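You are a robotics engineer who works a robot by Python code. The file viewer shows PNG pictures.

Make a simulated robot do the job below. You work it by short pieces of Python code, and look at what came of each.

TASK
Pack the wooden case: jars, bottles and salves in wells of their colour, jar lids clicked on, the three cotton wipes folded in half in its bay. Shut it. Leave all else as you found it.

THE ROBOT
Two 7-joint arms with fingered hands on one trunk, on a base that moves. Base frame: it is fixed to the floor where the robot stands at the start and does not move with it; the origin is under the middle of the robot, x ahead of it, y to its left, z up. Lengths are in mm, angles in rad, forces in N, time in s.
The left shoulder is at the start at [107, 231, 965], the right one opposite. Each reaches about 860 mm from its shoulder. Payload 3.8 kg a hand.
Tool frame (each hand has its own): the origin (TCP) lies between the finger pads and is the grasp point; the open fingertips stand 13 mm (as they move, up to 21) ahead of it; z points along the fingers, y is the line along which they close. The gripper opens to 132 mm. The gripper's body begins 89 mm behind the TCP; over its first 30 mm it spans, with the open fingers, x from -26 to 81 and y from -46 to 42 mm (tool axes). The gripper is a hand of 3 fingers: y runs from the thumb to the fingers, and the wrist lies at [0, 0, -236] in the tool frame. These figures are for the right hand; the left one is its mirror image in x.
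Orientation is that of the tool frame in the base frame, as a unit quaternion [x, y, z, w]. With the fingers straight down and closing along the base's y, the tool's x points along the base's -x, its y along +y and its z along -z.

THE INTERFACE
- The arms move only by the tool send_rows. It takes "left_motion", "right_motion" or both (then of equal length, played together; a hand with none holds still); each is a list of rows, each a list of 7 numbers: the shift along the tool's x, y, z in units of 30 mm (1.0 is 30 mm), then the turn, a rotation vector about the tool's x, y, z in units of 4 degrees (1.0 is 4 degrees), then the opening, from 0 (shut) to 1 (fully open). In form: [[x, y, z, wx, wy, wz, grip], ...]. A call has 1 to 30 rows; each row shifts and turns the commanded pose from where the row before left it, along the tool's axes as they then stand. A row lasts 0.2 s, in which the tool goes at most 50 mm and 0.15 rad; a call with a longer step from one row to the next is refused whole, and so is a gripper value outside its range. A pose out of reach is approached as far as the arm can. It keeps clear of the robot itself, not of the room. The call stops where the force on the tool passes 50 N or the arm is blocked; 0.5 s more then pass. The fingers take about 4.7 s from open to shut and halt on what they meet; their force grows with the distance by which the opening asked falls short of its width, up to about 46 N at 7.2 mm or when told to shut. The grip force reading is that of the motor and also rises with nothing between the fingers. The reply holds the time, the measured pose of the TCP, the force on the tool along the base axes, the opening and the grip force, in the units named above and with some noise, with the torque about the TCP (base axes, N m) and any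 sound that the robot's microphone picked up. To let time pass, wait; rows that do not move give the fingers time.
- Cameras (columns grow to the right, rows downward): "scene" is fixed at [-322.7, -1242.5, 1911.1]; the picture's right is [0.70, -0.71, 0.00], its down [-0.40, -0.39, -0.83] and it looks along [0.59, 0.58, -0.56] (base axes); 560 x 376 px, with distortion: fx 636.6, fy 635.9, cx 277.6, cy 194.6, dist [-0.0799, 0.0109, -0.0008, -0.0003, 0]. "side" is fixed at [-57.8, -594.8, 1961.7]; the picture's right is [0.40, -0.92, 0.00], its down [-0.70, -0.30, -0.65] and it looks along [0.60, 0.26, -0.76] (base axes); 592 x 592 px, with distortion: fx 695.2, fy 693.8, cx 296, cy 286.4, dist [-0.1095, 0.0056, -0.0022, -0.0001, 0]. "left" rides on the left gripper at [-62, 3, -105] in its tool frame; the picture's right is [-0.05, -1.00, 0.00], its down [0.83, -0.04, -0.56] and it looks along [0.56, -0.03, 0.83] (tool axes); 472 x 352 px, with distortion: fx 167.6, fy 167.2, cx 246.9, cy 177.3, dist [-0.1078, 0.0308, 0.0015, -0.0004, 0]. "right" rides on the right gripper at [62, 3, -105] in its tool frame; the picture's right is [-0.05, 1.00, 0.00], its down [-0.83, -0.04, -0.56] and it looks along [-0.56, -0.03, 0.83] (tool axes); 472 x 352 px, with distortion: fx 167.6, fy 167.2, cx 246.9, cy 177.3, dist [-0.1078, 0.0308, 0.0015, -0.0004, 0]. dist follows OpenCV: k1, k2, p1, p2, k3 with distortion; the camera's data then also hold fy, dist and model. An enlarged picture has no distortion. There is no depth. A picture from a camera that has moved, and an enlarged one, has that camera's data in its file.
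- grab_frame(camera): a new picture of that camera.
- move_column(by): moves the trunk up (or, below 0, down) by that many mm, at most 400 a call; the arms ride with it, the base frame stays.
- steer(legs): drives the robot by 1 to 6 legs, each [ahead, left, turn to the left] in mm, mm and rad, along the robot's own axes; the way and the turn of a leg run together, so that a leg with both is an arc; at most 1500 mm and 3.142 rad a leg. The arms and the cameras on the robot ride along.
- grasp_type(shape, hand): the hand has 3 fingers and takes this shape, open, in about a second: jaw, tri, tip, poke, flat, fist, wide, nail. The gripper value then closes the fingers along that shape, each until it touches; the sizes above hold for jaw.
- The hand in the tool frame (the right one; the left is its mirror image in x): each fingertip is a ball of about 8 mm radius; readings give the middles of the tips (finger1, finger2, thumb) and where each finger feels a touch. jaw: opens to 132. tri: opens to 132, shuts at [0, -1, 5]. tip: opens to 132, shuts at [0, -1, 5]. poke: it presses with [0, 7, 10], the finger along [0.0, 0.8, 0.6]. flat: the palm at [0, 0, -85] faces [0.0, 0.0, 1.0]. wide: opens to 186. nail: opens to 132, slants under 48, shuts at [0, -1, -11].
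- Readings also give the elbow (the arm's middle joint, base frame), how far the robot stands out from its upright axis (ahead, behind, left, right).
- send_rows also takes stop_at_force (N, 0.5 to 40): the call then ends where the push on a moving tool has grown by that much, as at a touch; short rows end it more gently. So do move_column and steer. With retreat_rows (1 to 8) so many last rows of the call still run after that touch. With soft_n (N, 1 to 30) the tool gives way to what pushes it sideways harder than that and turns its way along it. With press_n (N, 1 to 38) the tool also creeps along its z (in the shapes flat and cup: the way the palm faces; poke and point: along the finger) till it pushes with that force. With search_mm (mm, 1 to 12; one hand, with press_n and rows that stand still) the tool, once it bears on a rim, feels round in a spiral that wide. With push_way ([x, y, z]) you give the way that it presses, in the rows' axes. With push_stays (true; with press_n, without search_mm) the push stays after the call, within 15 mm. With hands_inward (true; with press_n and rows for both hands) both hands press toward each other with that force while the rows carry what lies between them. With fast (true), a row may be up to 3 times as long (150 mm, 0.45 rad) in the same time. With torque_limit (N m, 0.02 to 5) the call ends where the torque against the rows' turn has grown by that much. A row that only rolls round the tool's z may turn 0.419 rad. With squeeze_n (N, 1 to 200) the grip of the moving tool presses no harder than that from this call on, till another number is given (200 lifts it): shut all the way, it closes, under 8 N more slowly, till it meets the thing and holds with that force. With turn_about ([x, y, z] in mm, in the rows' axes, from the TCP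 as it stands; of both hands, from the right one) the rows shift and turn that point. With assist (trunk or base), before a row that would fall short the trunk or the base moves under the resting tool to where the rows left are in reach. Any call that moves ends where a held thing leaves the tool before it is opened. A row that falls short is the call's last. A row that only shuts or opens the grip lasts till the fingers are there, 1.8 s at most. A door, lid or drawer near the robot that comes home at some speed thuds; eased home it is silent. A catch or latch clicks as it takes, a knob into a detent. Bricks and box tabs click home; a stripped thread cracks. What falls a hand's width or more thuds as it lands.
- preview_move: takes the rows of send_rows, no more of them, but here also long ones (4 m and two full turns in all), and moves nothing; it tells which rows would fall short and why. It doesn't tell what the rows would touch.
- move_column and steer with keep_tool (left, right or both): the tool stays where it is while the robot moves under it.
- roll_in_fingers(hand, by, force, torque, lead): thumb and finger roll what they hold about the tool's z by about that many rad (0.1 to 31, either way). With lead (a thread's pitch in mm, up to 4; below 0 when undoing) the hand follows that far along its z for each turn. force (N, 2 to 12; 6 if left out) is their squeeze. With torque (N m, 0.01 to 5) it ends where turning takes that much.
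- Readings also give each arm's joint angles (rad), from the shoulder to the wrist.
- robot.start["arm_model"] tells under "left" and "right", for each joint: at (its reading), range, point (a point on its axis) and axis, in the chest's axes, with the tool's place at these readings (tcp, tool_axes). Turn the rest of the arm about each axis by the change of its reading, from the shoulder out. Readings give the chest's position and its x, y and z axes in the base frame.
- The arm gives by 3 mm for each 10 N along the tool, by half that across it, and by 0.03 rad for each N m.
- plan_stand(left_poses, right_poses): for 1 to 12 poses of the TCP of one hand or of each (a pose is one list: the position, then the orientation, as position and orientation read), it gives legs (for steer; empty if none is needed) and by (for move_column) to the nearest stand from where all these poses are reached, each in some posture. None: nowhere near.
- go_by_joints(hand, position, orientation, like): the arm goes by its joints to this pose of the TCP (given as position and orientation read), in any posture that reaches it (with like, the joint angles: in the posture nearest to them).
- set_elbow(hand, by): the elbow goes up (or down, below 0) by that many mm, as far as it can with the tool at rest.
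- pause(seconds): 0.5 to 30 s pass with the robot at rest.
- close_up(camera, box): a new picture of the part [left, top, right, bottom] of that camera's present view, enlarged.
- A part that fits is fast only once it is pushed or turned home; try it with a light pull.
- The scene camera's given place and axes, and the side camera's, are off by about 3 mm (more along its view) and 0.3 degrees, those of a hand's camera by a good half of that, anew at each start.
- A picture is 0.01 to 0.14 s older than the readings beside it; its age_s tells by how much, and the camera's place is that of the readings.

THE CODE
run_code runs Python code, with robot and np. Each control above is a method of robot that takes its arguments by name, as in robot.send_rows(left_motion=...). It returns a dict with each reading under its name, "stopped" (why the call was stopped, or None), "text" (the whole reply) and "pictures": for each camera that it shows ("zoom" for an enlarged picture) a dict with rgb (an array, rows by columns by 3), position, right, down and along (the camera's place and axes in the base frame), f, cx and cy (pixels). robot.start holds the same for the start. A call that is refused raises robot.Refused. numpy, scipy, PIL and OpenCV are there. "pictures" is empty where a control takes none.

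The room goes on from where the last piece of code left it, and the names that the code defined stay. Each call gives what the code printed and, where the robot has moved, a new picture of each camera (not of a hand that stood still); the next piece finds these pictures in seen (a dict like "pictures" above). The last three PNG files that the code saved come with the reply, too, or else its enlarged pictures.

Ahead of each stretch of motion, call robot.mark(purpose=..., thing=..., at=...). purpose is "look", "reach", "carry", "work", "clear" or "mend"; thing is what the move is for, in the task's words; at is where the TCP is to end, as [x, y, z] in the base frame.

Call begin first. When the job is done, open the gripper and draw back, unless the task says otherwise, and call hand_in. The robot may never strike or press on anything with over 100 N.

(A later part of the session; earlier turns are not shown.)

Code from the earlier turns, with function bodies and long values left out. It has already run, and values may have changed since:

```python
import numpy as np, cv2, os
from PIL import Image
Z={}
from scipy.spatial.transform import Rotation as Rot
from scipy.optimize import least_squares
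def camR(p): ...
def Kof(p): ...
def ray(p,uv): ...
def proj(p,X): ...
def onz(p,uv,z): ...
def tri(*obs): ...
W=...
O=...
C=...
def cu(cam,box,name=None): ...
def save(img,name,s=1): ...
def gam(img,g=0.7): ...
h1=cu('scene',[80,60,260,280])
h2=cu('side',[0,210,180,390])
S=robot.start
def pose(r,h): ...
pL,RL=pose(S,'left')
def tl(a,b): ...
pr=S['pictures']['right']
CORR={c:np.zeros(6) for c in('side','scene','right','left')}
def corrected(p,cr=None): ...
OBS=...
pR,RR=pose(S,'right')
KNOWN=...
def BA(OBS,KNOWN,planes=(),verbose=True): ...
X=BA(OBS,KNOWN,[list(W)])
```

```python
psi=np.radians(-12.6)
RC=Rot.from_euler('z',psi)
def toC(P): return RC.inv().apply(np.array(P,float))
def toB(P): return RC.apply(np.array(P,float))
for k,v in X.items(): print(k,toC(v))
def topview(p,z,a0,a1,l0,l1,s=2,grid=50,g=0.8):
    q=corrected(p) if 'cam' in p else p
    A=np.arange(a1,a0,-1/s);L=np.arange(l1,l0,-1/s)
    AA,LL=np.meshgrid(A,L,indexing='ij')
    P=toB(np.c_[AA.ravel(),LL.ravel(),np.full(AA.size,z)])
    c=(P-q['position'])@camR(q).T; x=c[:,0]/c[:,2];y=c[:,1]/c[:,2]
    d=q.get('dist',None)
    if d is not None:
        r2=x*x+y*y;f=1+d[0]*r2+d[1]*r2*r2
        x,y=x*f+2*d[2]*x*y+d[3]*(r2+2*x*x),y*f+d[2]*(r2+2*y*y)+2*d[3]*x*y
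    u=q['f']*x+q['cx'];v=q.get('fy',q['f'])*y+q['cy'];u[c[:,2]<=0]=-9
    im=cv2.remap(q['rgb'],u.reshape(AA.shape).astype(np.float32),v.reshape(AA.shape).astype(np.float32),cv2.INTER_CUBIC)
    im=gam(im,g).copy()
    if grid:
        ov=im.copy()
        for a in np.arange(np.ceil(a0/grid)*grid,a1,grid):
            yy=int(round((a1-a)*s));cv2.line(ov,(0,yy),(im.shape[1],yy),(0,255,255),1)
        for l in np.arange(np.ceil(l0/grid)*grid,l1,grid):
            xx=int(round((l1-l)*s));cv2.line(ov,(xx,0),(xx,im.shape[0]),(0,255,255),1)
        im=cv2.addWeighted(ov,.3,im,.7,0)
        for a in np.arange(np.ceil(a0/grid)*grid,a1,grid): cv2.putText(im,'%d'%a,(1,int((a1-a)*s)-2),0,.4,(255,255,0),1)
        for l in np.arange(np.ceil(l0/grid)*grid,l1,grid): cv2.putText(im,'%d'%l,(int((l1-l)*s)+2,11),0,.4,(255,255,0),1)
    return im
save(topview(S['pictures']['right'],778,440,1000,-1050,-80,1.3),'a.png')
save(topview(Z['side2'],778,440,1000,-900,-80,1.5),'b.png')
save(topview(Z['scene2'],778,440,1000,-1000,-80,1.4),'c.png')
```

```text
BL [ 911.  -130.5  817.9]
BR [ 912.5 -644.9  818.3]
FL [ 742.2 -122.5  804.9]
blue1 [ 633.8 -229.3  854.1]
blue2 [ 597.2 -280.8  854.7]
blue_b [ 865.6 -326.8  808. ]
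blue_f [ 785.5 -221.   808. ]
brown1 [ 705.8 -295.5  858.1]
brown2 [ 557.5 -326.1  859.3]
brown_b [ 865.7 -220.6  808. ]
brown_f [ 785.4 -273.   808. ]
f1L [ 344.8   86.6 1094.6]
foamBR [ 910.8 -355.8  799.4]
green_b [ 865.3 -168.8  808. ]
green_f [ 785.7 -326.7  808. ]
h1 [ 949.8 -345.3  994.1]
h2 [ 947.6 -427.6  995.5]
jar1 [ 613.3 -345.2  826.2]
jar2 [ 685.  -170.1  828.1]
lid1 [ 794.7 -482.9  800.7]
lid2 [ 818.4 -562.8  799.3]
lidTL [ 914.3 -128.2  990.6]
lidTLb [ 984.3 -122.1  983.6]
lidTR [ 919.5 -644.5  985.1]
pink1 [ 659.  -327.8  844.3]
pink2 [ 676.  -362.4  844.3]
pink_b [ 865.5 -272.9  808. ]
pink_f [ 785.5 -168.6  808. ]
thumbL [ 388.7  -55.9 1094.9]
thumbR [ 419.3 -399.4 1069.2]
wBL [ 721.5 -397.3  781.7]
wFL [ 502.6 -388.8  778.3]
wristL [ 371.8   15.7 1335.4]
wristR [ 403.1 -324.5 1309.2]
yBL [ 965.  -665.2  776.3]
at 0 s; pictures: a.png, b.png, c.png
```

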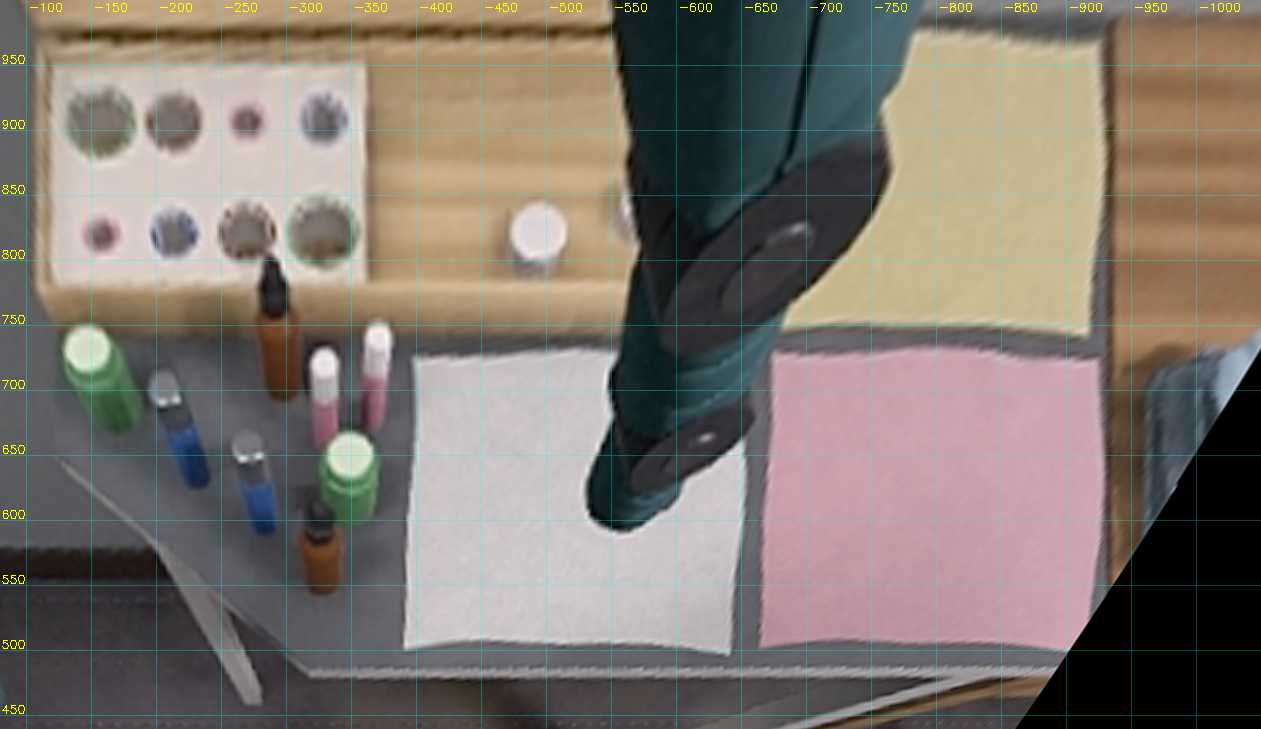

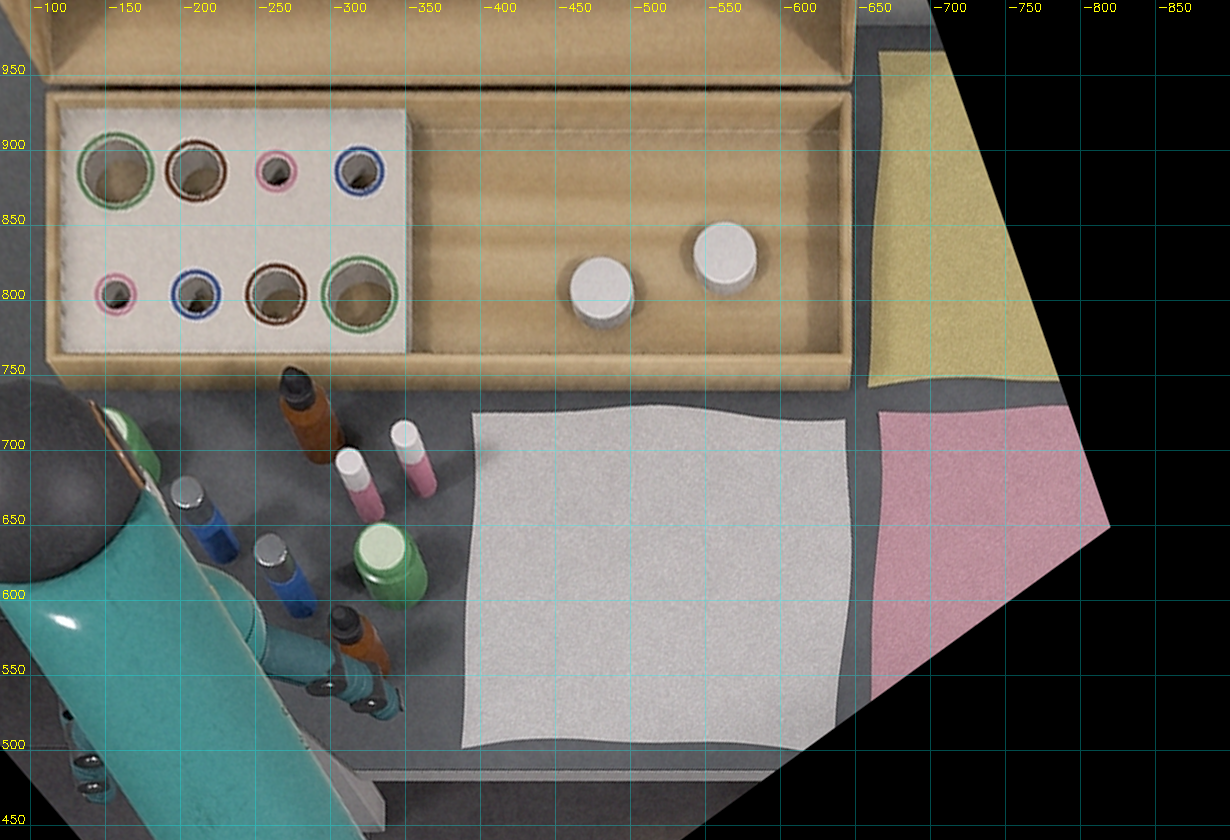

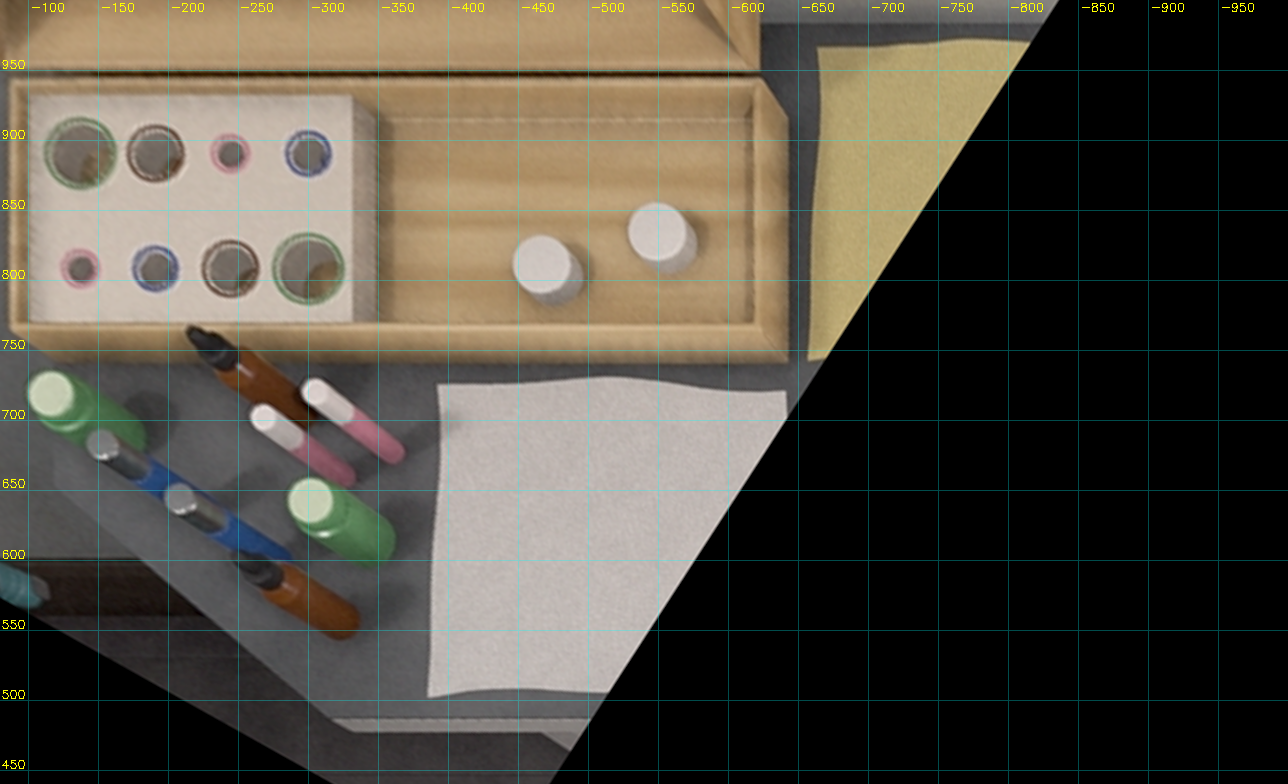

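```python
def ori(yaw,pitch=0,roll=0):
    # tool in the case frame: yaw 0 -> y along +l, x along -a. pitch>0: fingers lean to point toward the wall. degrees
    R0=Rot.from_quat([0,1,0,0])
    return RC*Rot.from_euler('x',roll,degrees=True)*Rot.from_euler('y',-pitch,degrees=True)*Rot.from_euler('z',yaw,degrees=True)*R0
def P7(c,R): return [float(x) for x in np.r_[toB(c),R.as_quat()]]
Lp=[P7([865,-168,825],ori(180)),P7([865,-327,850],ori(180)),P7([557,-326,900],ori(180)),P7([613,-420,790],ori(90)),P7([613,-695,790],ori(90)),P7([856,-695,790],ori(90)),P7([880,-410,800],ori(90,20)),P7([700,-410,950],ori(90,20)),P7([949,-386,1012],ori(90,20)),P7([716,-386,851],ori(90,65))]
Rp=[P7([613,-615,790],ori(90)),P7([613,-890,790],ori(90)),P7([856,-890,790],ori(90)),P7([880,-600,800],ori(90,20)),P7([700,-600,950],ori(90,20))]
for args in [dict(left_poses=Lp,right_poses=Rp),dict(left_poses=Lp[:3]),dict(right_poses=[P7([865,-168,825],ori(0)),P7([865,-327,850],ori(0)),P7([557,-326,900],ori(0))])]:
    try:
        r=robot.plan_stand(**args); print(r['text'])
    except robot.Refused as e: print('ref',e)
def draw(p,segs,s=2,col=(255,0,0),g=.8,pts=()):
    q=corrected(p) if 'cam' in p else p
    im=cv2.resize(gam(p['rgb'],g),None,fx=s,fy=s,interpolation=cv2.INTER_CUBIC)
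    for sg in segs:
        uv=(proj(q,toB(np.array(sg,float)))+.5)*s-.5
        cv2.polylines(im,[np.round(uv*16).astype(np.int32)],False,col,1,cv2.LINE_AA,4)
    for pt in pts:
        uv=(proj(q,toB(np.array(pt,float)))+.5)*s-.5; cv2.circle(im,tuple(np.round(uv*16).astype(int).tolist()),40,(0,255,255),1,cv2.LINE_AA,4)
    return im
def box(a0,a1,l0,l1,z0,z1,T=lambda p:p):
    c=lambda z:[[a0,l0,z],[a1,l0,z],[a1,l1,z],[a0,l1,z],[a0,l0,z]]
    return [T(np.array(x,float)) for x in [c(z0),c(z1)]+[[[a,l,z0],[a,l,z1]] for a in(a0,a1) for l in(l0,l1)]]
def lidT(ang,h=(912,815)):
    def T(p):
        o=np.array([h[0],0,h[1]]);return Rot.from_euler('y',ang,degrees=True).apply(p-o)+o
    return T
segs=box(741,912,-129,-646,777,815)+box(741,912,-129,-646,815,885,lidT(92))
save(draw(Z['side2'],segs),'a.png');save(draw(Z['scene2'],segs,2.4),'b.png');save(draw(Z['right2'],segs,2.6),'c.png')
```

```text
legs: None
by: None
legs: [[225.0, -300.0, 0.0], [0.0, 0.0, -0.524]]
by: 0.0
legs: [[225.0, -150.0, 0.0]]
by: 0.0
at 0 s; pictures: scene, side, a.png, b.png, c.png
```

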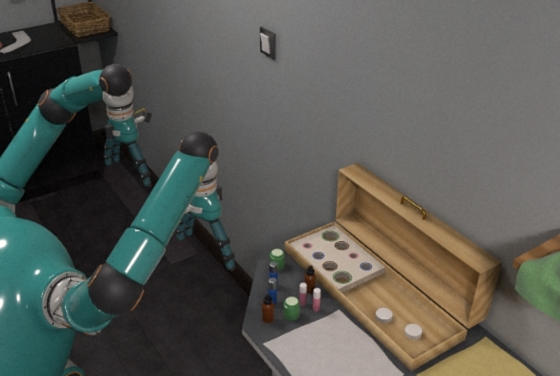

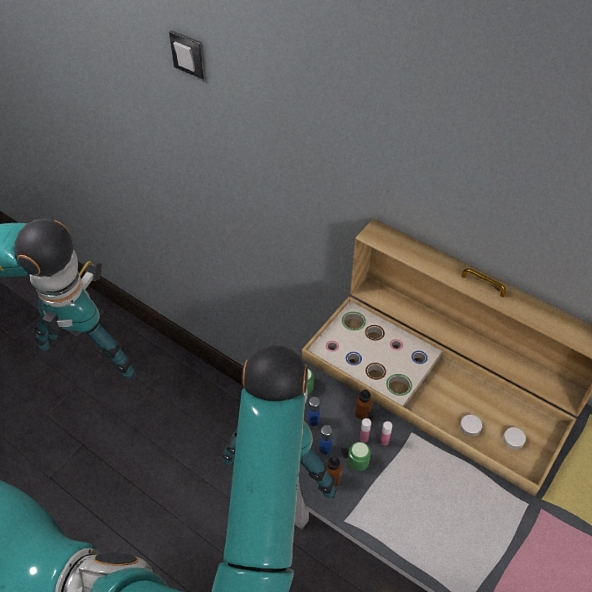

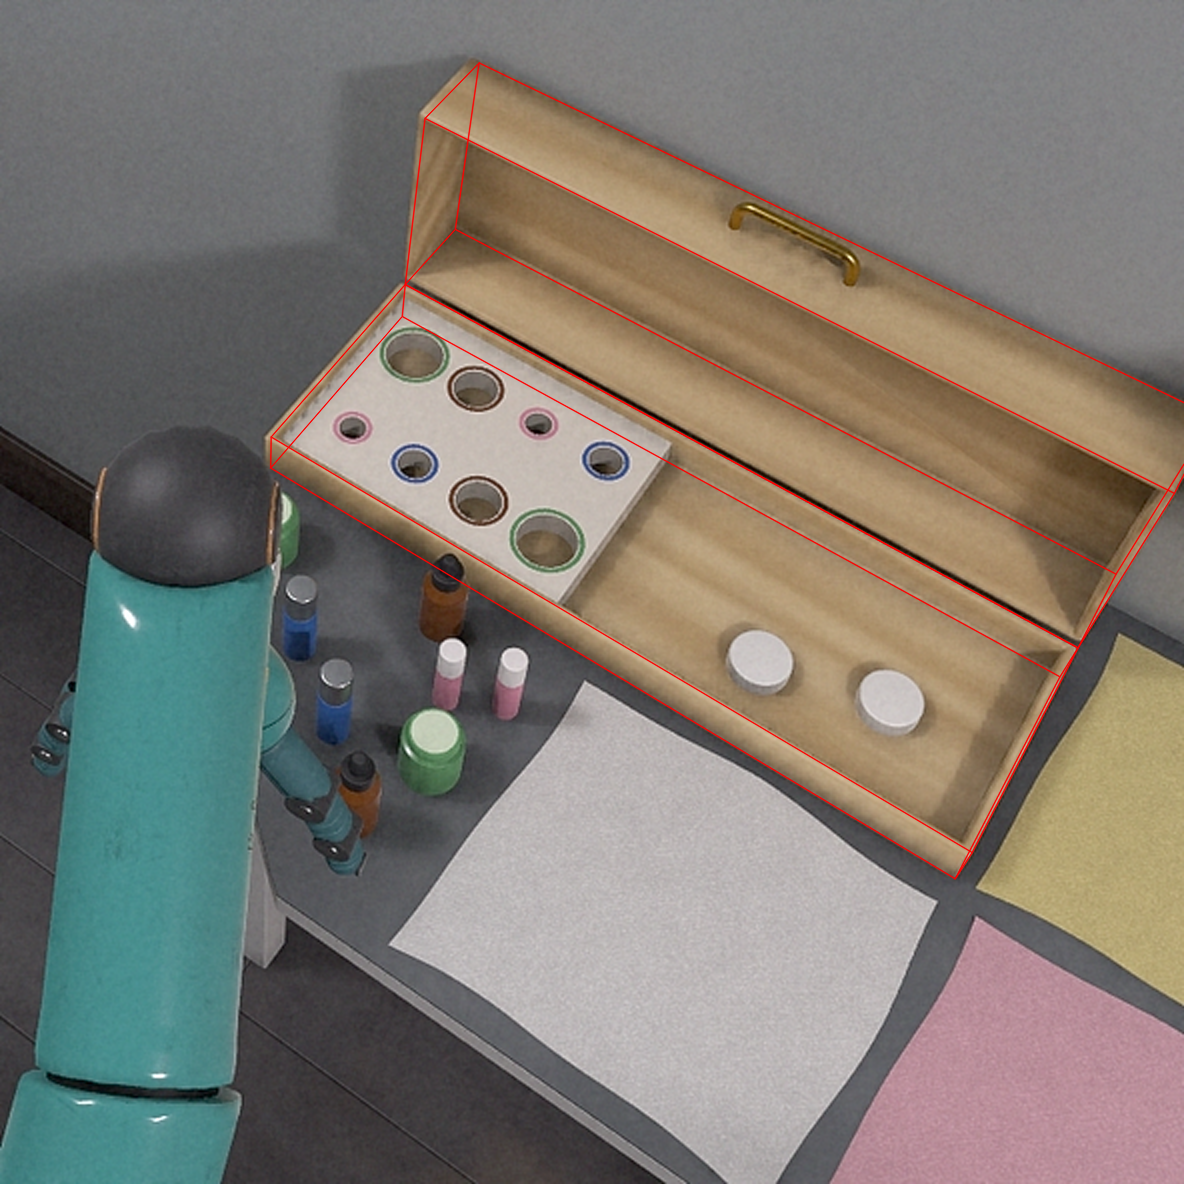

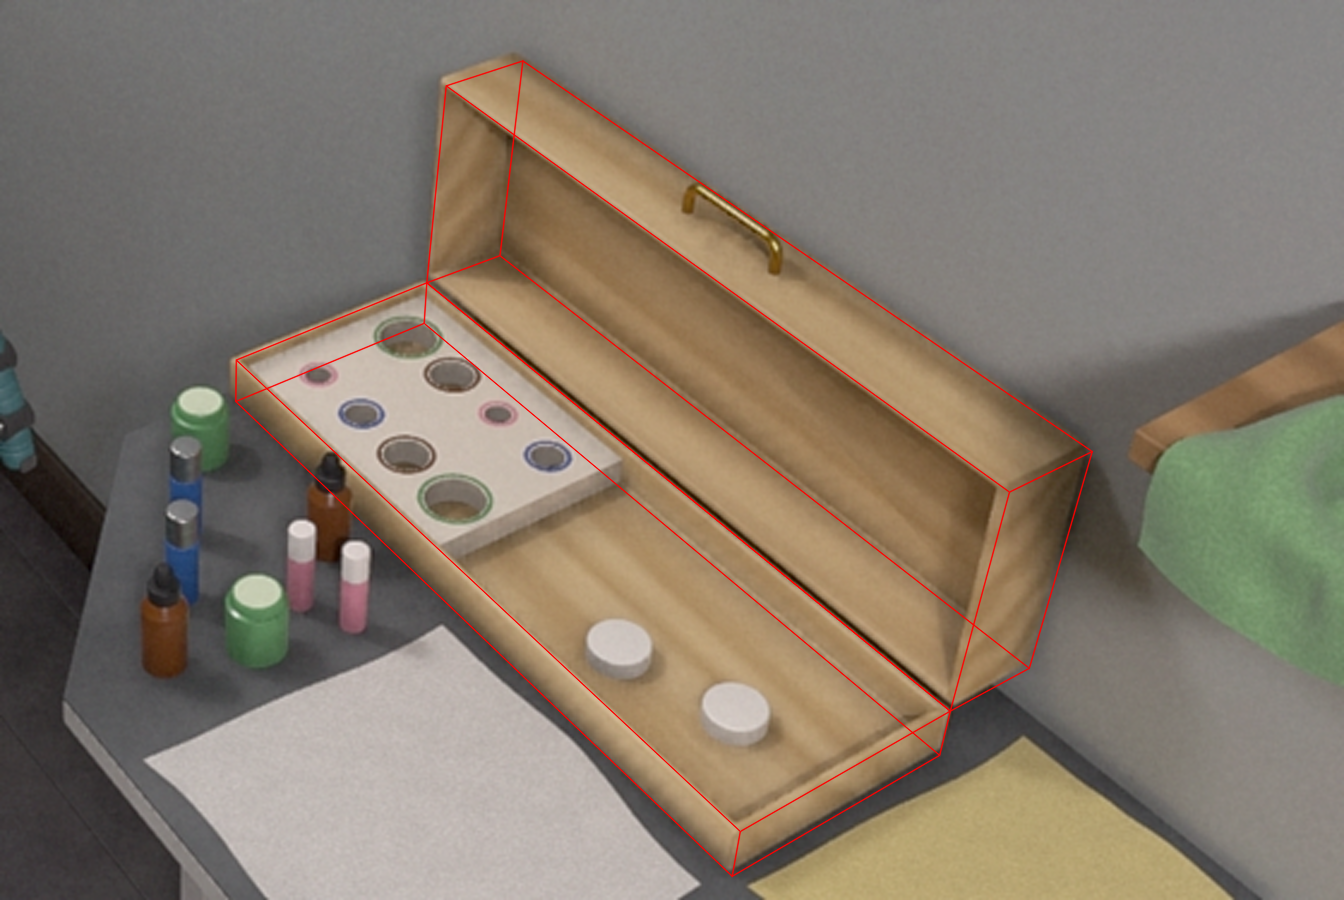

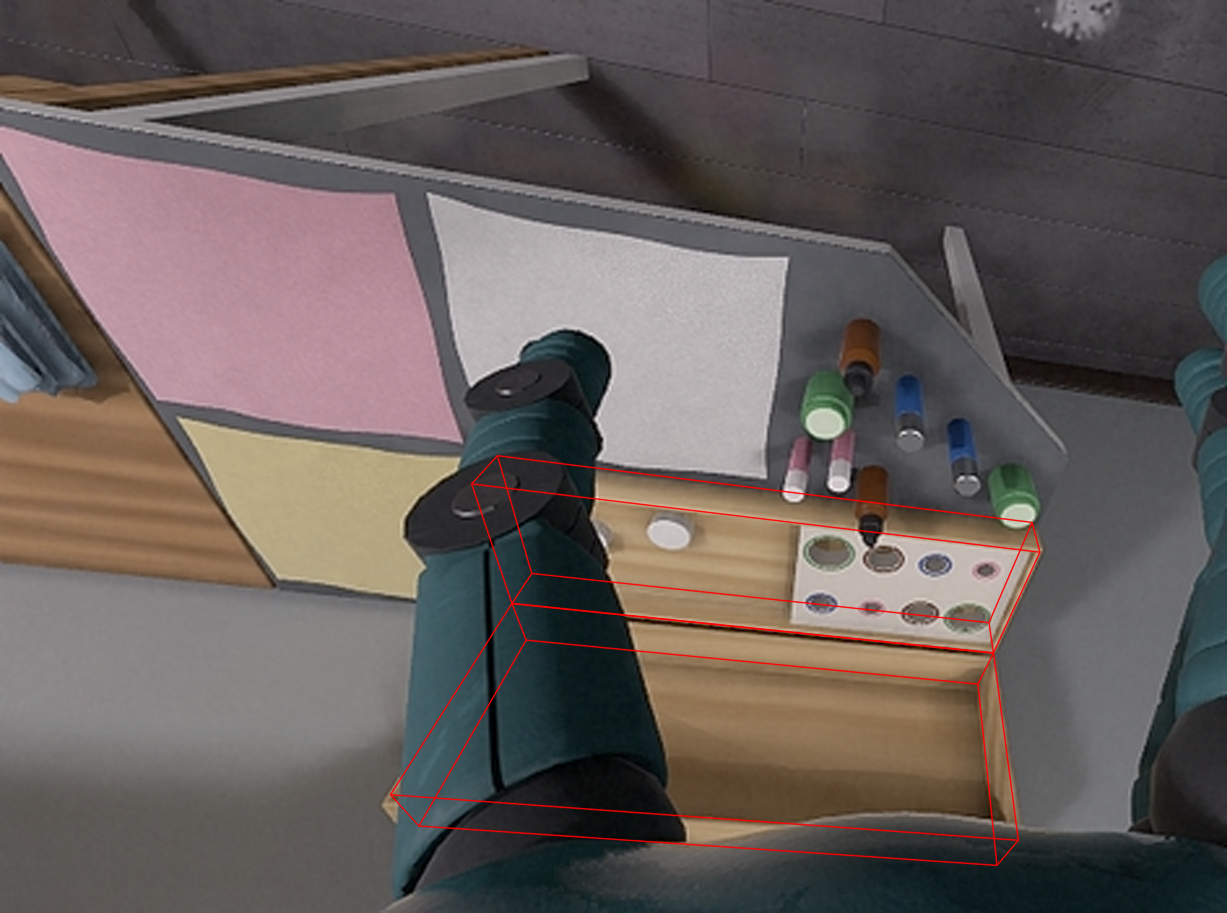

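```python
p=cu('scene',[470,200,560,376],'scene3');p['cam']='scene'
save(gam(p['rgb']),'a.png',2)
q=corrected(Z['scene2'])
for uv in[(1135/2.4,445/2.4),(1142/2.4,545/2.4),(559,280),(559,138)]:
  print(uv)
  for z in(800,900,1000,1100,1200,1300,1400,1500):
    P=onz(q,uv,z);print('  ',toC(P),proj(S['pictures']['right'],P),proj(S['pictures']['side'],P))
AM=S['arm_model']
def fk_chest(h,q):
    m=AM[h];R=np.eye(3);t=np.zeros(3);pts=[];ax=[]
    for i in range(7):
        a=np.array(m['axis'][i]);a=a/np.linalg.norm(a);p=np.array(m['point'][i])
        pts.append(R@p+t);ax.append(R@a)
        Ri=Rot.from_rotvec(a*(q[i]-m['at'][i])).as_matrix()
        t=t+R@(p-Ri@p);R=R@Ri
    return R@np.array(m['tcp'])+t,R@np.array(m['tool_axes']).T,np.array(pts),np.array(ax)
Cp=np.array(S['chest position']);CR=np.array(S['chest axes']).T
for h in('left','right'):
    p,R,pts,ax=fk_chest(h,S[h+'_joint angles']);print(h,CR@p+Cp,Rot.from_matrix(CR@R).as_quat().round(3).tolist());print(pts@CR.T+Cp)
    print([round(float(np.linalg.norm(pts[i]-pts[j])),1) for i,j in((1,3),(3,5))])
```

```text
(472.9166666666667, 185.41666666666669)
   [1221.8 -532.8  800. ] [177.6 276.4] [580.1 298.3]
   [1108.1 -600.3  900. ] [150.4 286.2] [606.5 317.1]
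   [ 994.3 -667.8 1000. ] [107.2 302.4] [639.6 340.7]
   [ 880.5 -735.4 1100. ] [  0.2 352.1] [681.9 371.2]
   [ 766.8 -802.9 1200. ] [-1994.3  1417.1] [737.7 411.9]
   [ 653.  -870.4 1300. ] [-93632546.7  39707529.1] [813.3 468.1]
   [ 539.3 -937.9 1400. ] [15655.6 -4682.9] [917.3 547.9]
   [  425.5 -1005.5  1500. ] [846.8  45. ] [1045.9  655.8]
(475.83333333333337, 227.08333333333334)
   [1143.4 -603.2  800. ] [160.9 266.7] [597.6 336.2]
   [1036.7 -664.4  900. ] [130.  275.9] [625.2 356.4]
   [ 930.  -725.6 1000. ] [ 78.5 292.4] [659.8 381.7]
   [ 823.3 -786.8 1100. ] [-91.2 363.1] [703.9 414.3]
   [ 716.6 -848.  1200. ] [-6554.6  3128.1] [761.8 457.6]
   [ 609.8 -909.2 1300. ] [ 1.6e+11 -5.5e+10] [839.4 516.7]
   [ 503.1 -970.4 1400. ] [ 8068.7 -1781.1] [943.1 598.5]
   [  396.4 -1031.6  1500. ] [780.   84.4] [1058.8  700. ]
(559, 280)
   [1153.8 -747.7  800. ] [130.3 263.4] [663.9 365.3]
   [1046.2 -795.9  900. ] [ 95.6 272.6] [692.6 386.2]
   [ 938.5 -844.2 1000. ] [ 30.3 292.6] [728.3 412.3]
   [ 830.9 -892.4 1100. ] [-288.9  415. ] [773.5 445.8]
   [ 723.2 -940.6 1200. ] [-15169.4   5743.6] [831.8 489.7]
   [ 615.6 -988.9 1300. ] [ 1.8e+10 -5.1e+09] [907.8 548.4]
   [  507.9 -1037.1  1400. ] [11428.8 -2276.9] [1003.2  626.1]
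   [  400.2 -1085.3  1500. ] [897.9  75.9] [1087.5  709.7]
(559, 138)
   [1454.3 -529.5  800. ] [181.7 294.9] [613.1 237.5]
   [1319.7 -597.3  900. ] [159.2 304.9] [637.9 253.9]
   [1185.1 -665.1 1000. ] [124.6 321.1] [668.8 274.6]
   [1050.4 -732.9 1100. ] [ 53.4 360.3] [708.2 301.2]
   [ 915.8 -800.8 1200. ] [-446.6  698.7] [760.1 336.8]
   [ 781.2 -868.6 1300. ] [-103341.9   60832. ] [830.5 386.2]
   [ 646.5 -936.4 1400. ] [ 456022.1 -202247. ] [928.  457.5]
   [  511.9 -1004.2  1500. ] [1645.2 -269.9] [1055.7  560.7]
left [ 368.4  -63.9 1101.3] [-0.003, 1.0, 0.001, 0.002]
[[  81.4  173.9  936.2]
 [ 107.2  231.   965.2]
 [ 177.3  228.7 1031.8]
 [ 334.2  195.5 1193.4]
 [ 360.   118.5 1251.2]
 [ 367.4  -64.4 1337.6]
 [ 367.6  -64.3 1282.6]]
[323.8, 299.1]
right [ 320.7 -406.7 1071.9] [0.001, 1.0, -0.004, -0.002]
[[  81.4 -173.9  936.2]
 [ 104.7 -238.9  935.6]
 [  86.5 -309.7  998.9]
 [  69.1 -468.5 1161. ]
 [ 147.6 -462.5 1222.1]
 [ 321.5 -404.9 1308.3]
 [ 321.3 -405.3 1253.3]]
[323.8, 299.1]
at 0 s; pictures: a.png
```

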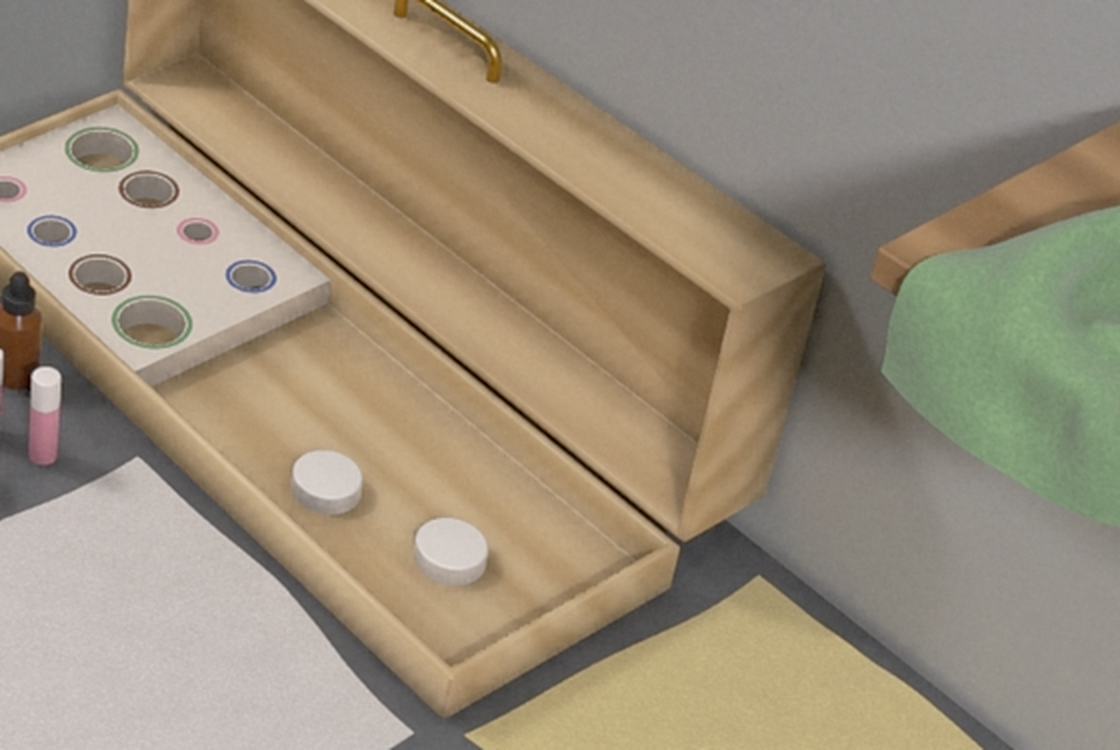

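```python
def _rod(a,t):
    K=np.array([[0,-a[2],a[1]],[a[2],0,-a[0]],[-a[1],a[0],0]]);return np.eye(3)+np.sin(t)*K+(1-np.cos(t))*K@K
AX={h:[np.array(a)/np.linalg.norm(a) for a in AM[h]['axis']] for h in AM}
PT={h:np.array(AM[h]['point']) for h in AM}
def fk_chest(h,q):
    m=AM[h];R=np.eye(3);t=np.zeros(3);pts=[];ax=[]
    for i in range(7):
        a=AX[h][i];p=PT[h][i];pts.append(R@p+t);ax.append(R@a)
        Ri=_rod(a,q[i]-m['at'][i]);t=t+R@(p-Ri@p);R=R@Ri
    return R@np.array(m['tcp'])+t,R@np.array(m['tool_axes']).T,np.array(pts),np.array(ax)
RNG=np.array(AM['left']['range'])
def ik(h,P,R,chest,q0,it=80,center=True):
    cp,cR=chest;Pt=cR.T@(P-cp);Rt=cR.T@R.as_matrix();q=np.array(q0,float)
    mid=RNG.mean(1);half=(RNG[:,1]-RNG[:,0])/2
    for k in range(it):
        p,Rr,pts,ax=fk_chest(h,q)
        e=np.r_[(Pt-p)/300,cv2.Rodrigues(Rt@Rr.T)[0].ravel()]
        J=np.vstack([np.cross(ax,p-pts).T/300,ax.T])
        Ji=J.T@np.linalg.inv(J@J.T+1e-3*np.eye(6));dq=Ji@e
        if center and k<it-8:
            g=-((q-mid)/half)**5*0.6; dq+=(np.eye(7)-np.linalg.pinv(J)@J)@g
        dq*=min(1,.3/max(1e-9,np.abs(dq).max()));q=np.clip(q+dq,RNG[:,0],RNG[:,1])
    p,Rr,pts,ax=fk_chest(h,q)
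    err=np.linalg.norm(Pt-p)+300*np.linalg.norm(cv2.Rodrigues(Rt@Rr.T)[0])
    return q,err,np.minimum(q-RNG[:,0],RNG[:,1]-q).min(),cR@pts[3]+cp
def chest_at(a,l,head=0,cx=65,cz=948,bow=35.8):
    Rb=RC*Rot.from_euler('z',head,degrees=True)
    return toB([a,l,0])+Rb.apply([cx,0,cz]),(Rb*Rot.from_euler('y',bow,degrees=True)).as_matrix()
def best(h,c,R,ch):
    seeds=[S[h+'_joint angles'],[1.2,1.2,-.5,1.4,0,1,0],[1.2,1.2,.5,1.4,0,-1,0],[1.5,1.5,-1,1.5,-1.5,1.5,0],[1.5,1.5,-1,1.5,1.5,-1.5,0]]
    out=[ik(h,toB(c),R,ch,s,50) for s in seeds]
    out.sort(key=lambda o:(o[1]>2)*100+o[1]*(o[1]>2)-o[2]);return out[0]
def rep(h,c,y,ch,pit=0):
    q,e,m,el=best(h,c,ori(y,pit),ch);print(h,c,y,pit,'err %.0f m %.2f'%(e,m),np.round(q,2).tolist(),toC(el))
for name,ch in[('now',chest_at(290,-450)),('up',chest_at(290,-450,0,30,1110,20))]:
    print(name)
    for c in([865,-168,825],[865,-327,900],[557,-326,900],[685,-170,900]): rep('left',c,180,ch)
    for c in([613,-420,790],[700,-410,950]):
        for y in(90,-90): rep('left',c,y,ch)
    for c in([613,-615,790],[700,-600,950]):
        for y in(90,-90): rep('right',c,y,ch)
```

```text
now
left [865, -168, 825] 180 0 err 0 m 0.38 [2.31, 1.38, -1.48, 1.59, -1.31, 1.62, 2.29] [ 622.3    5.3 1037.8]
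left [865, -327, 900] 180 0 err 0 m 0.33 [2.57, 1.02, -1.56, 1.42, -1.16, 1.68, 2.52] [ 672.2 -102.5 1093. ]
left [557, -326, 900] 180 0 err 0 m 0.10 [-0.04, 2.46, 1.49, 2.34, 2.42, -1.45, -0.0] [ 537.3  -27.7 1148.6]
left [685, -170, 900] 180 0 err 0 m 0.38 [0.29, 2.16, 0.78, 2.06, 2.2, -1.63, -0.67] [ 482.8   47.8 1102.2]
left [613, -420, 790] 90 0 err 0 m 0.19 [2.34, 0.87, -1.28, 2.33, 1.84, -1.52, -1.16] [ 705.6 -135.6 1033.3]
left [613, -420, 790] -90 0 err 0 m 0.19 [2.37, 0.87, -1.3, 2.33, -1.29, 1.5, -1.17] [ 703.8 -135.4 1040.1]
left [700, -410, 950] 90 0 err 0 m 0.25 [2.63, 0.96, -1.25, 1.85, -1.01, 1.76, 1.55] [ 667.9 -121.3 1114.9]
left [700, -410, 950] -90 0 err 0 m 0.24 [2.61, 0.96, -1.23, 1.85, -1.02, 1.77, -1.59] [ 670.  -122.  1111.7]
right [613, -615, 790] 90 0 err 0 m 0.08 [-0.29, 2.37, 1.25, 2.43, 2.01, -1.28, -1.67] [ 557.8 -899.4 1100.6]
right [613, -615, 790] -90 0 err 0 m 0.08 [-0.27, 2.38, 1.23, 2.43, 2.02, -1.27, 1.47] [ 556.7 -898.6 1103. ]
right [700, -600, 950] 90 0 err 0 m 0.18 [2.56, 1.29, -1.21, 2.0, -0.98, 1.83, 1.38] [ 623.2 -874.2 1095. ]
right [700, -600, 950] -90 0 err 0 m 0.17 [2.55, 1.29, -1.19, 2.0, -0.99, 1.84, -1.75] [ 625.1 -873.9 1092.4]
up
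left [865, -168, 825] 180 0 err 0 m 0.71 [1.75, 1.15, -1.54, 1.44, -1.44, 1.29, 2.23] [ 619.9  -15.1 1139. ]
left [865, -327, 900] 180 0 err 0 m 0.53 [1.92, 0.86, -1.45, 1.4, 1.72, -1.47, -0.63] [ 667.2 -103.9 1160.8]
left [557, -326, 900] 180 0 err 39 m 0.00 [-0.72, 2.57, 1.27, 2.48, 1.82, -1.06, 0.14] [ 552.3  -38.3 1271.9]
left [685, -170, 900] 180 0 err 0 m 0.27 [1.63, 1.59, -1.24, 2.24, 1.7, -1.43, -0.53] [ 510.2   69.7 1175. ]
left [613, -420, 790] 90 0 err 0 m 0.31 [1.82, 0.7, -1.6, 2.2, 1.37, -1.3, -1.23] [ 680.9 -141.2 1110.9]
left [613, -420, 790] -90 0 err 0 m 0.31 [1.86, 0.7, -1.64, 2.2, -1.75, 1.26, -1.22] [ 682.  -145.7 1123.4]
left [700, -410, 950] 90 0 err 0 m 0.54 [2.08, 0.88, -1.41, 1.97, 1.82, -1.46, -1.61] [ 660.2 -114.6 1211.8]
left [700, -410, 950] -90 0 err 0 m 0.54 [2.1, 0.88, -1.43, 1.97, 1.83, -1.45, 1.53] [ 659.2 -115.1 1215.5]
right [613, -615, 790] 90 0 err 0 m 0.09 [1.59, 1.17, -1.5, 2.43, -1.85, 1.33, 1.64] [ 605.5 -903.2 1106. ]
right [613, -615, 790] -90 0 err 0 m 0.09 [1.56, 1.17, -1.46, 2.43, 1.29, -1.35, 1.64] [ 603.5 -904.9 1099.2]
right [700, -600, 950] 90 0 err 0 m 0.37 [2.0, 1.22, -1.4, 2.14, 1.82, -1.47, -1.79] [ 606.5 -883.2 1208.2]
right [700, -600, 950] -90 0 err 0 m 0.37 [2.02, 1.22, -1.42, 2.14, 1.83, -1.46, 1.34] [ 605.7 -882.7 1211.5]
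at 0 s; pictures: none, as the robot has not moved
```

```python
LA=[([685,-170,920],180),([685,-170,815],180),([865,-168,825],180),([865,-168,900],180),([865,-327,900],180),([865,-327,850],180),([557,-326,845],180),([557,-326,900],180),([597,-281,900],180),([818,-563,795],180),([818,-563,880],180),([795,-483,795],180)]
def tab(h,L,ch,seed):
    o=[]
    for it in L:
        q,e,m,el=ik(h,toB(it[0]),ori(*it[1:]),ch,seed,50);o.append('%.2f'%m if e<2 else 'X%d'%e)
    return ' '.join(o)
sL=[2.3,1.38,-1.48,1.59,-1.31,1.62,2.29]
for nm,kw in[('now',{}),('up100',dict(cx=45,cz=1048,bow=27))]:
  for a in(200,230,260):
    for l in(-400,-450,-500):
        print(nm,a,l,tab('left',LA,chest_at(a,l,**kw),sL))
LB=[([613,-425,790],90),([613,-425,930],90),([613,-700,790],90),([613,-700,930],90),([856,-700,790],90),([856,-700,930],90,10),([880,-410,800],90,20),([700,-410,930],90,10)]
RB=[([613,-610,790],90),([613,-610,930],90),([613,-885,790],90),([613,-885,930],90),([856,-885,790],90),([856,-885,930],90,10),([880,-595,800],90,20),([700,-595,930],90,10)]
for nm,kw in[('now',{}),('up100',dict(cx=45,cz=1048,bow=27))]:
  for a in(230,260,290):
    for l in(-600,-650,-700):
        ch=chest_at(a,l,**kw)
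        print(nm,a,l,tab('left',LB,ch,[2.6,.96,-1.25,1.85,-1,1.76,1.55]),'|',tab('right',RB,ch,[2.0,1.22,-1.4,2.14,1.82,-1.47,-1.79]))
```

```text
now 200 -400 0.22 0.39 0.39 0.25 0.26 0.36 X38 X25 0.00 X26 X41 0.41
now 200 -450 0.17 0.40 0.37 0.24 0.27 0.36 X32 X19 0.08 0.38 X11 0.38
now 200 -500 0.13 0.38 0.36 0.22 0.27 0.36 X9 0.00 0.19 0.46 0.30 0.39
now 230 -400 0.21 0.32 0.40 0.27 0.30 0.39 X63 X54 X16 0.16 X18 0.29
now 230 -450 0.16 0.40 0.38 0.25 0.30 0.39 X48 X33 0.01 0.41 0.30 0.28
now 230 -500 0.12 0.38 0.37 0.23 0.29 0.37 X29 X18 0.13 0.37 0.36 0.29
now 260 -400 0.21 0.26 0.40 0.27 0.33 0.42 X98 X84 X29 0.36 0.28 0.19
now 260 -450 0.15 0.30 0.38 0.24 0.32 0.40 X62 X55 X15 0.29 0.33 0.18
now 260 -500 0.10 0.35 0.37 0.22 0.30 0.38 X56 X35 0.06 0.26 0.33 0.20
up100 200 -400 0.45 0.39 0.56 0.45 0.44 0.52 X64 X29 0.00 X39 X41 0.48
up100 200 -450 0.45 0.53 0.56 0.44 0.46 0.53 X52 X24 0.09 X9 X15 0.44
up100 200 -500 0.42 0.59 0.55 0.43 0.46 0.53 X17 0.00 0.22 0.58 0.47 0.44
up100 230 -400 0.38 0.32 0.59 0.48 0.50 0.57 X90 X37 X19 X17 X17 0.35
up100 230 -450 0.45 0.44 0.58 0.46 0.50 0.57 X80 X43 0.02 0.49 0.48 0.33
up100 230 -500 0.42 0.47 0.57 0.45 0.49 0.57 X44 X20 0.13 0.43 0.46 0.33
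up100 260 -400 0.32 0.26 0.61 0.50 0.54 0.52 X124 X49 X38 0.41 0.44 0.25
up100 260 -450 0.37 0.32 0.60 0.48 0.53 0.56 X121 X62 X16 0.35 0.38 0.23
up100 260 -500 0.42 0.36 0.59 0.46 0.52 0.59 X81 X50 0.03 0.31 0.35 0.23
now 230 -600 0.13 0.20 0.51 0.30 0.38 0.29 0.61 0.24 | 0.40 0.25 0.14 0.09 0.37 0.25 0.53 0.27
now 230 -650 0.11 0.15 0.52 0.31 0.43 0.32 0.63 0.22 | 0.47 0.25 0.12 0.13 0.38 0.25 0.52 0.27
now 230 -700 0.13 0.10 0.43 0.30 0.44 0.33 0.64 0.20 | 0.45 0.25 0.13 0.17 0.38 0.26 0.51 0.26
now 260 -600 0.03 0.20 0.51 0.30 0.43 0.31 0.60 0.23 | 0.32 0.26 0.05 0.09 0.38 0.24 0.52 0.27
now 260 -650 0.01 0.15 0.48 0.32 0.45 0.32 0.61 0.21 | 0.45 0.26 0.02 0.13 0.39 0.25 0.51 0.27
now 260 -700 0.04 0.10 0.34 0.31 0.46 0.33 0.64 0.19 | 0.46 0.25 0.03 0.18 0.40 0.26 0.50 0.26
now 290 -600 X38 0.19 0.50 0.29 0.45 0.31 0.58 0.22 | 0.24 0.27 X22 0.09 0.39 0.23 0.51 0.27
now 290 -650 X50 0.15 0.41 0.32 0.47 0.32 0.59 0.20 | 0.38 0.27 X47 0.13 0.40 0.24 0.50 0.27
now 290 -700 X25 0.10 0.26 0.33 0.47 0.32 0.60 0.18 | 0.47 0.26 X42 0.18 0.41 0.25 0.49 0.26
up100 230 -600 0.18 0.24 0.69 0.53 X9 0.48 0.82 0.39 | 0.45 0.47 0.17 0.24 0.42 0.47 0.70 0.48
up100 230 -650 0.16 0.22 0.61 0.53 0.56 0.51 0.84 0.39 | 0.58 0.46 0.16 0.23 0.52 0.47 0.69 0.47
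up100 230 -700 0.17 0.24 0.47 0.52 0.59 0.52 0.87 0.40 | 0.62 0.45 0.17 0.24 0.54 0.47 0.64 0.46
up100 260 -600 0.07 0.14 0.68 0.54 0.56 0.50 0.80 0.29 | 0.35 0.41 0.07 0.15 0.51 0.47 0.69 0.48
up100 260 -650 0.05 0.12 0.52 0.54 0.60 0.52 0.79 0.28 | 0.49 0.47 0.05 0.12 0.57 0.48 0.67 0.48
up100 260 -700 0.06 0.14 0.38 0.43 0.62 0.53 0.80 0.30 | 0.63 0.46 0.07 0.14 0.56 0.48 0.66 0.46
up100 290 -600 X19 0.05 0.60 0.54 0.60 0.51 0.66 0.18 | 0.27 0.33 X19 0.06 0.58 0.48 0.67 0.48
up100 290 -650 X35 0.03 0.44 0.49 0.62 0.53 0.65 0.17 | 0.41 0.46 X35 0.03 0.58 0.48 0.66 0.48
up100 290 -700 X24 0.05 0.30 0.35 0.64 0.53 0.67 0.20 | 0.57 0.47 X24 0.04 0.58 0.48 0.65 0.46
at 0 s; pictures: none, as the robot has not moved
```

```python
def ik2(h,P,R,chest,q0,w=0.02):
    cp,cR=chest;Pt=cR.T@(P-cp);Rt=cR.T@R.as_matrix();mid=RNG.mean(1);half=(RNG[:,1]-RNG[:,0])/2
    def f(q):
        p,Rr,pts,ax=fk_chest(h,q);m=np.minimum(q-RNG[:,0],RNG[:,1]-q)
        return np.r_[(Pt-p)/30,10*cv2.Rodrigues(Rt@Rr.T)[0].ravel(),w*np.exp(-m/.25)*3,0.002*(q-q0)]
    q0=np.clip(np.array(q0,float),RNG[:,0]+1e-3,RNG[:,1]-1e-3)
    s=least_squares(f,q0,bounds=(RNG[:,0],RNG[:,1]),max_nfev=60);q=s.x
    p,Rr,pts,ax=fk_chest(h,q);err=np.linalg.norm(Pt-p)+300*np.linalg.norm(cv2.Rodrigues(Rt@Rr.T)[0])
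    return q,err,np.minimum(q-RNG[:,0],RNG[:,1]-q).min(),cR@pts[3]+cp
kw=dict(cx=45,cz=1048,bow=27)
for a,l in[(200,-450),(230,-450),(200,-500),(230,-500)]:
    ch=chest_at(a,l,**kw);print(a,l)
    for c in([557,-326,845],[557,-326,900],[597,-281,840],[865,-168,825],[818,-563,795]):
        q,e,m,el=ik2('left',toB(c),ori(180),ch,sL);print('  ',c,'%.0f %.2f'%(e,m),np.round(q,2).tolist(),toC(el))
```

```text
200 -450
   [557, -326, 845] 0 0.01 [2.88, 0.95, -2.38, 2.36, -1.15, 0.74, 2.99] [ 499.7 -122.5 1292.9]
   [557, -326, 900] 0 0.03 [2.84, 1.13, -2.13, 2.33, -1.07, 1.03, 2.97] [ 486.3  -71.8 1277.2]
   [597, -281, 840] 0 0.11 [2.62, 1.22, -2.17, 2.27, -1.29, 1.01, 2.89] [ 505.3  -39.7 1227.5]
   [865, -168, 825] 0 0.57 [2.02, 0.99, -1.59, 0.98, -1.31, 1.44, 1.98] [ 581.9  -76.7 1092.5]
   [818, -563, 795] 9 0.16 [2.14, -0.04, -1.56, 0.2, -1.31, 1.49, 2.25] [ 562.3 -393.6 1044.4]
230 -450
   [557, -326, 845] 8 0.00 [2.97, 0.89, -2.45, 2.43, -1.1, 0.64, 3.0] [ 515.5 -141.1 1312.6]
   [557, -326, 900] 0 0.00 [2.97, 1.1, -2.23, 2.43, -1.03, 0.93, 3.0] [ 497.6  -83.5 1301.1]
   [597, -281, 840] 0 0.04 [2.71, 1.22, -2.25, 2.38, -1.31, 0.95, 2.97] [ 525.7  -43.1 1243.1]
   [865, -168, 825] 0 0.59 [2.01, 1.1, -1.58, 1.2, -1.34, 1.42, 2.09] [ 594.4  -46.5 1099.5]
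   [818, -563, 795] 0 0.49 [2.16, 0.15, -1.62, 0.66, -1.27, 1.42, 2.51] [ 620.1 -341.6 1067.6]
200 -500
   [557, -326, 845] 0 0.02 [2.72, 1.25, -2.25, 2.42, -1.32, 0.98, 2.98] [ 488.   -83.4 1242.2]
   [557, -326, 900] 0 0.08 [2.71, 1.37, -2.02, 2.39, -1.17, 1.2, 2.92] [ 468.2  -57.7 1234.4]
   [597, -281, 840] 0 0.21 [2.44, 1.45, -1.99, 2.3, -1.37, 1.18, 2.79] [ 474.4  -30.2 1183.7]
   [865, -168, 825] 0 0.55 [1.99, 1.04, -1.57, 0.93, -1.32, 1.45, 1.87] [ 573.1 -108.8 1089. ]
   [818, -563, 795] 0 0.58 [2.13, 0.25, -1.62, 0.68, -1.29, 1.42, 2.42] [ 601.6 -359.6 1067.3]
230 -500
   [557, -326, 845] 1 0.00 [2.95, 1.13, -2.5, 2.51, -1.27, 0.77, 3.0] [ 500.1 -119.3 1289.9]
   [557, -326, 900] 0 0.02 [2.79, 1.38, -2.07, 2.49, -1.16, 1.16, 2.98] [ 486.9  -55.6 1243.3]
   [597, -281, 840] 0 0.10 [2.51, 1.48, -2.06, 2.41, -1.4, 1.16, 2.86] [ 492.7  -24.9 1190.5]
   [865, -168, 825] 0 0.57 [1.97, 1.16, -1.55, 1.16, -1.35, 1.44, 1.98] [ 582.   -77.1 1095.1]
   [818, -563, 795] 0 0.42 [2.15, 0.36, -1.63, 0.95, -1.3, 1.37, 2.58] [ 638.5 -329.1 1081.6]
at 0 s; pictures: none, as the robot has not moved
```

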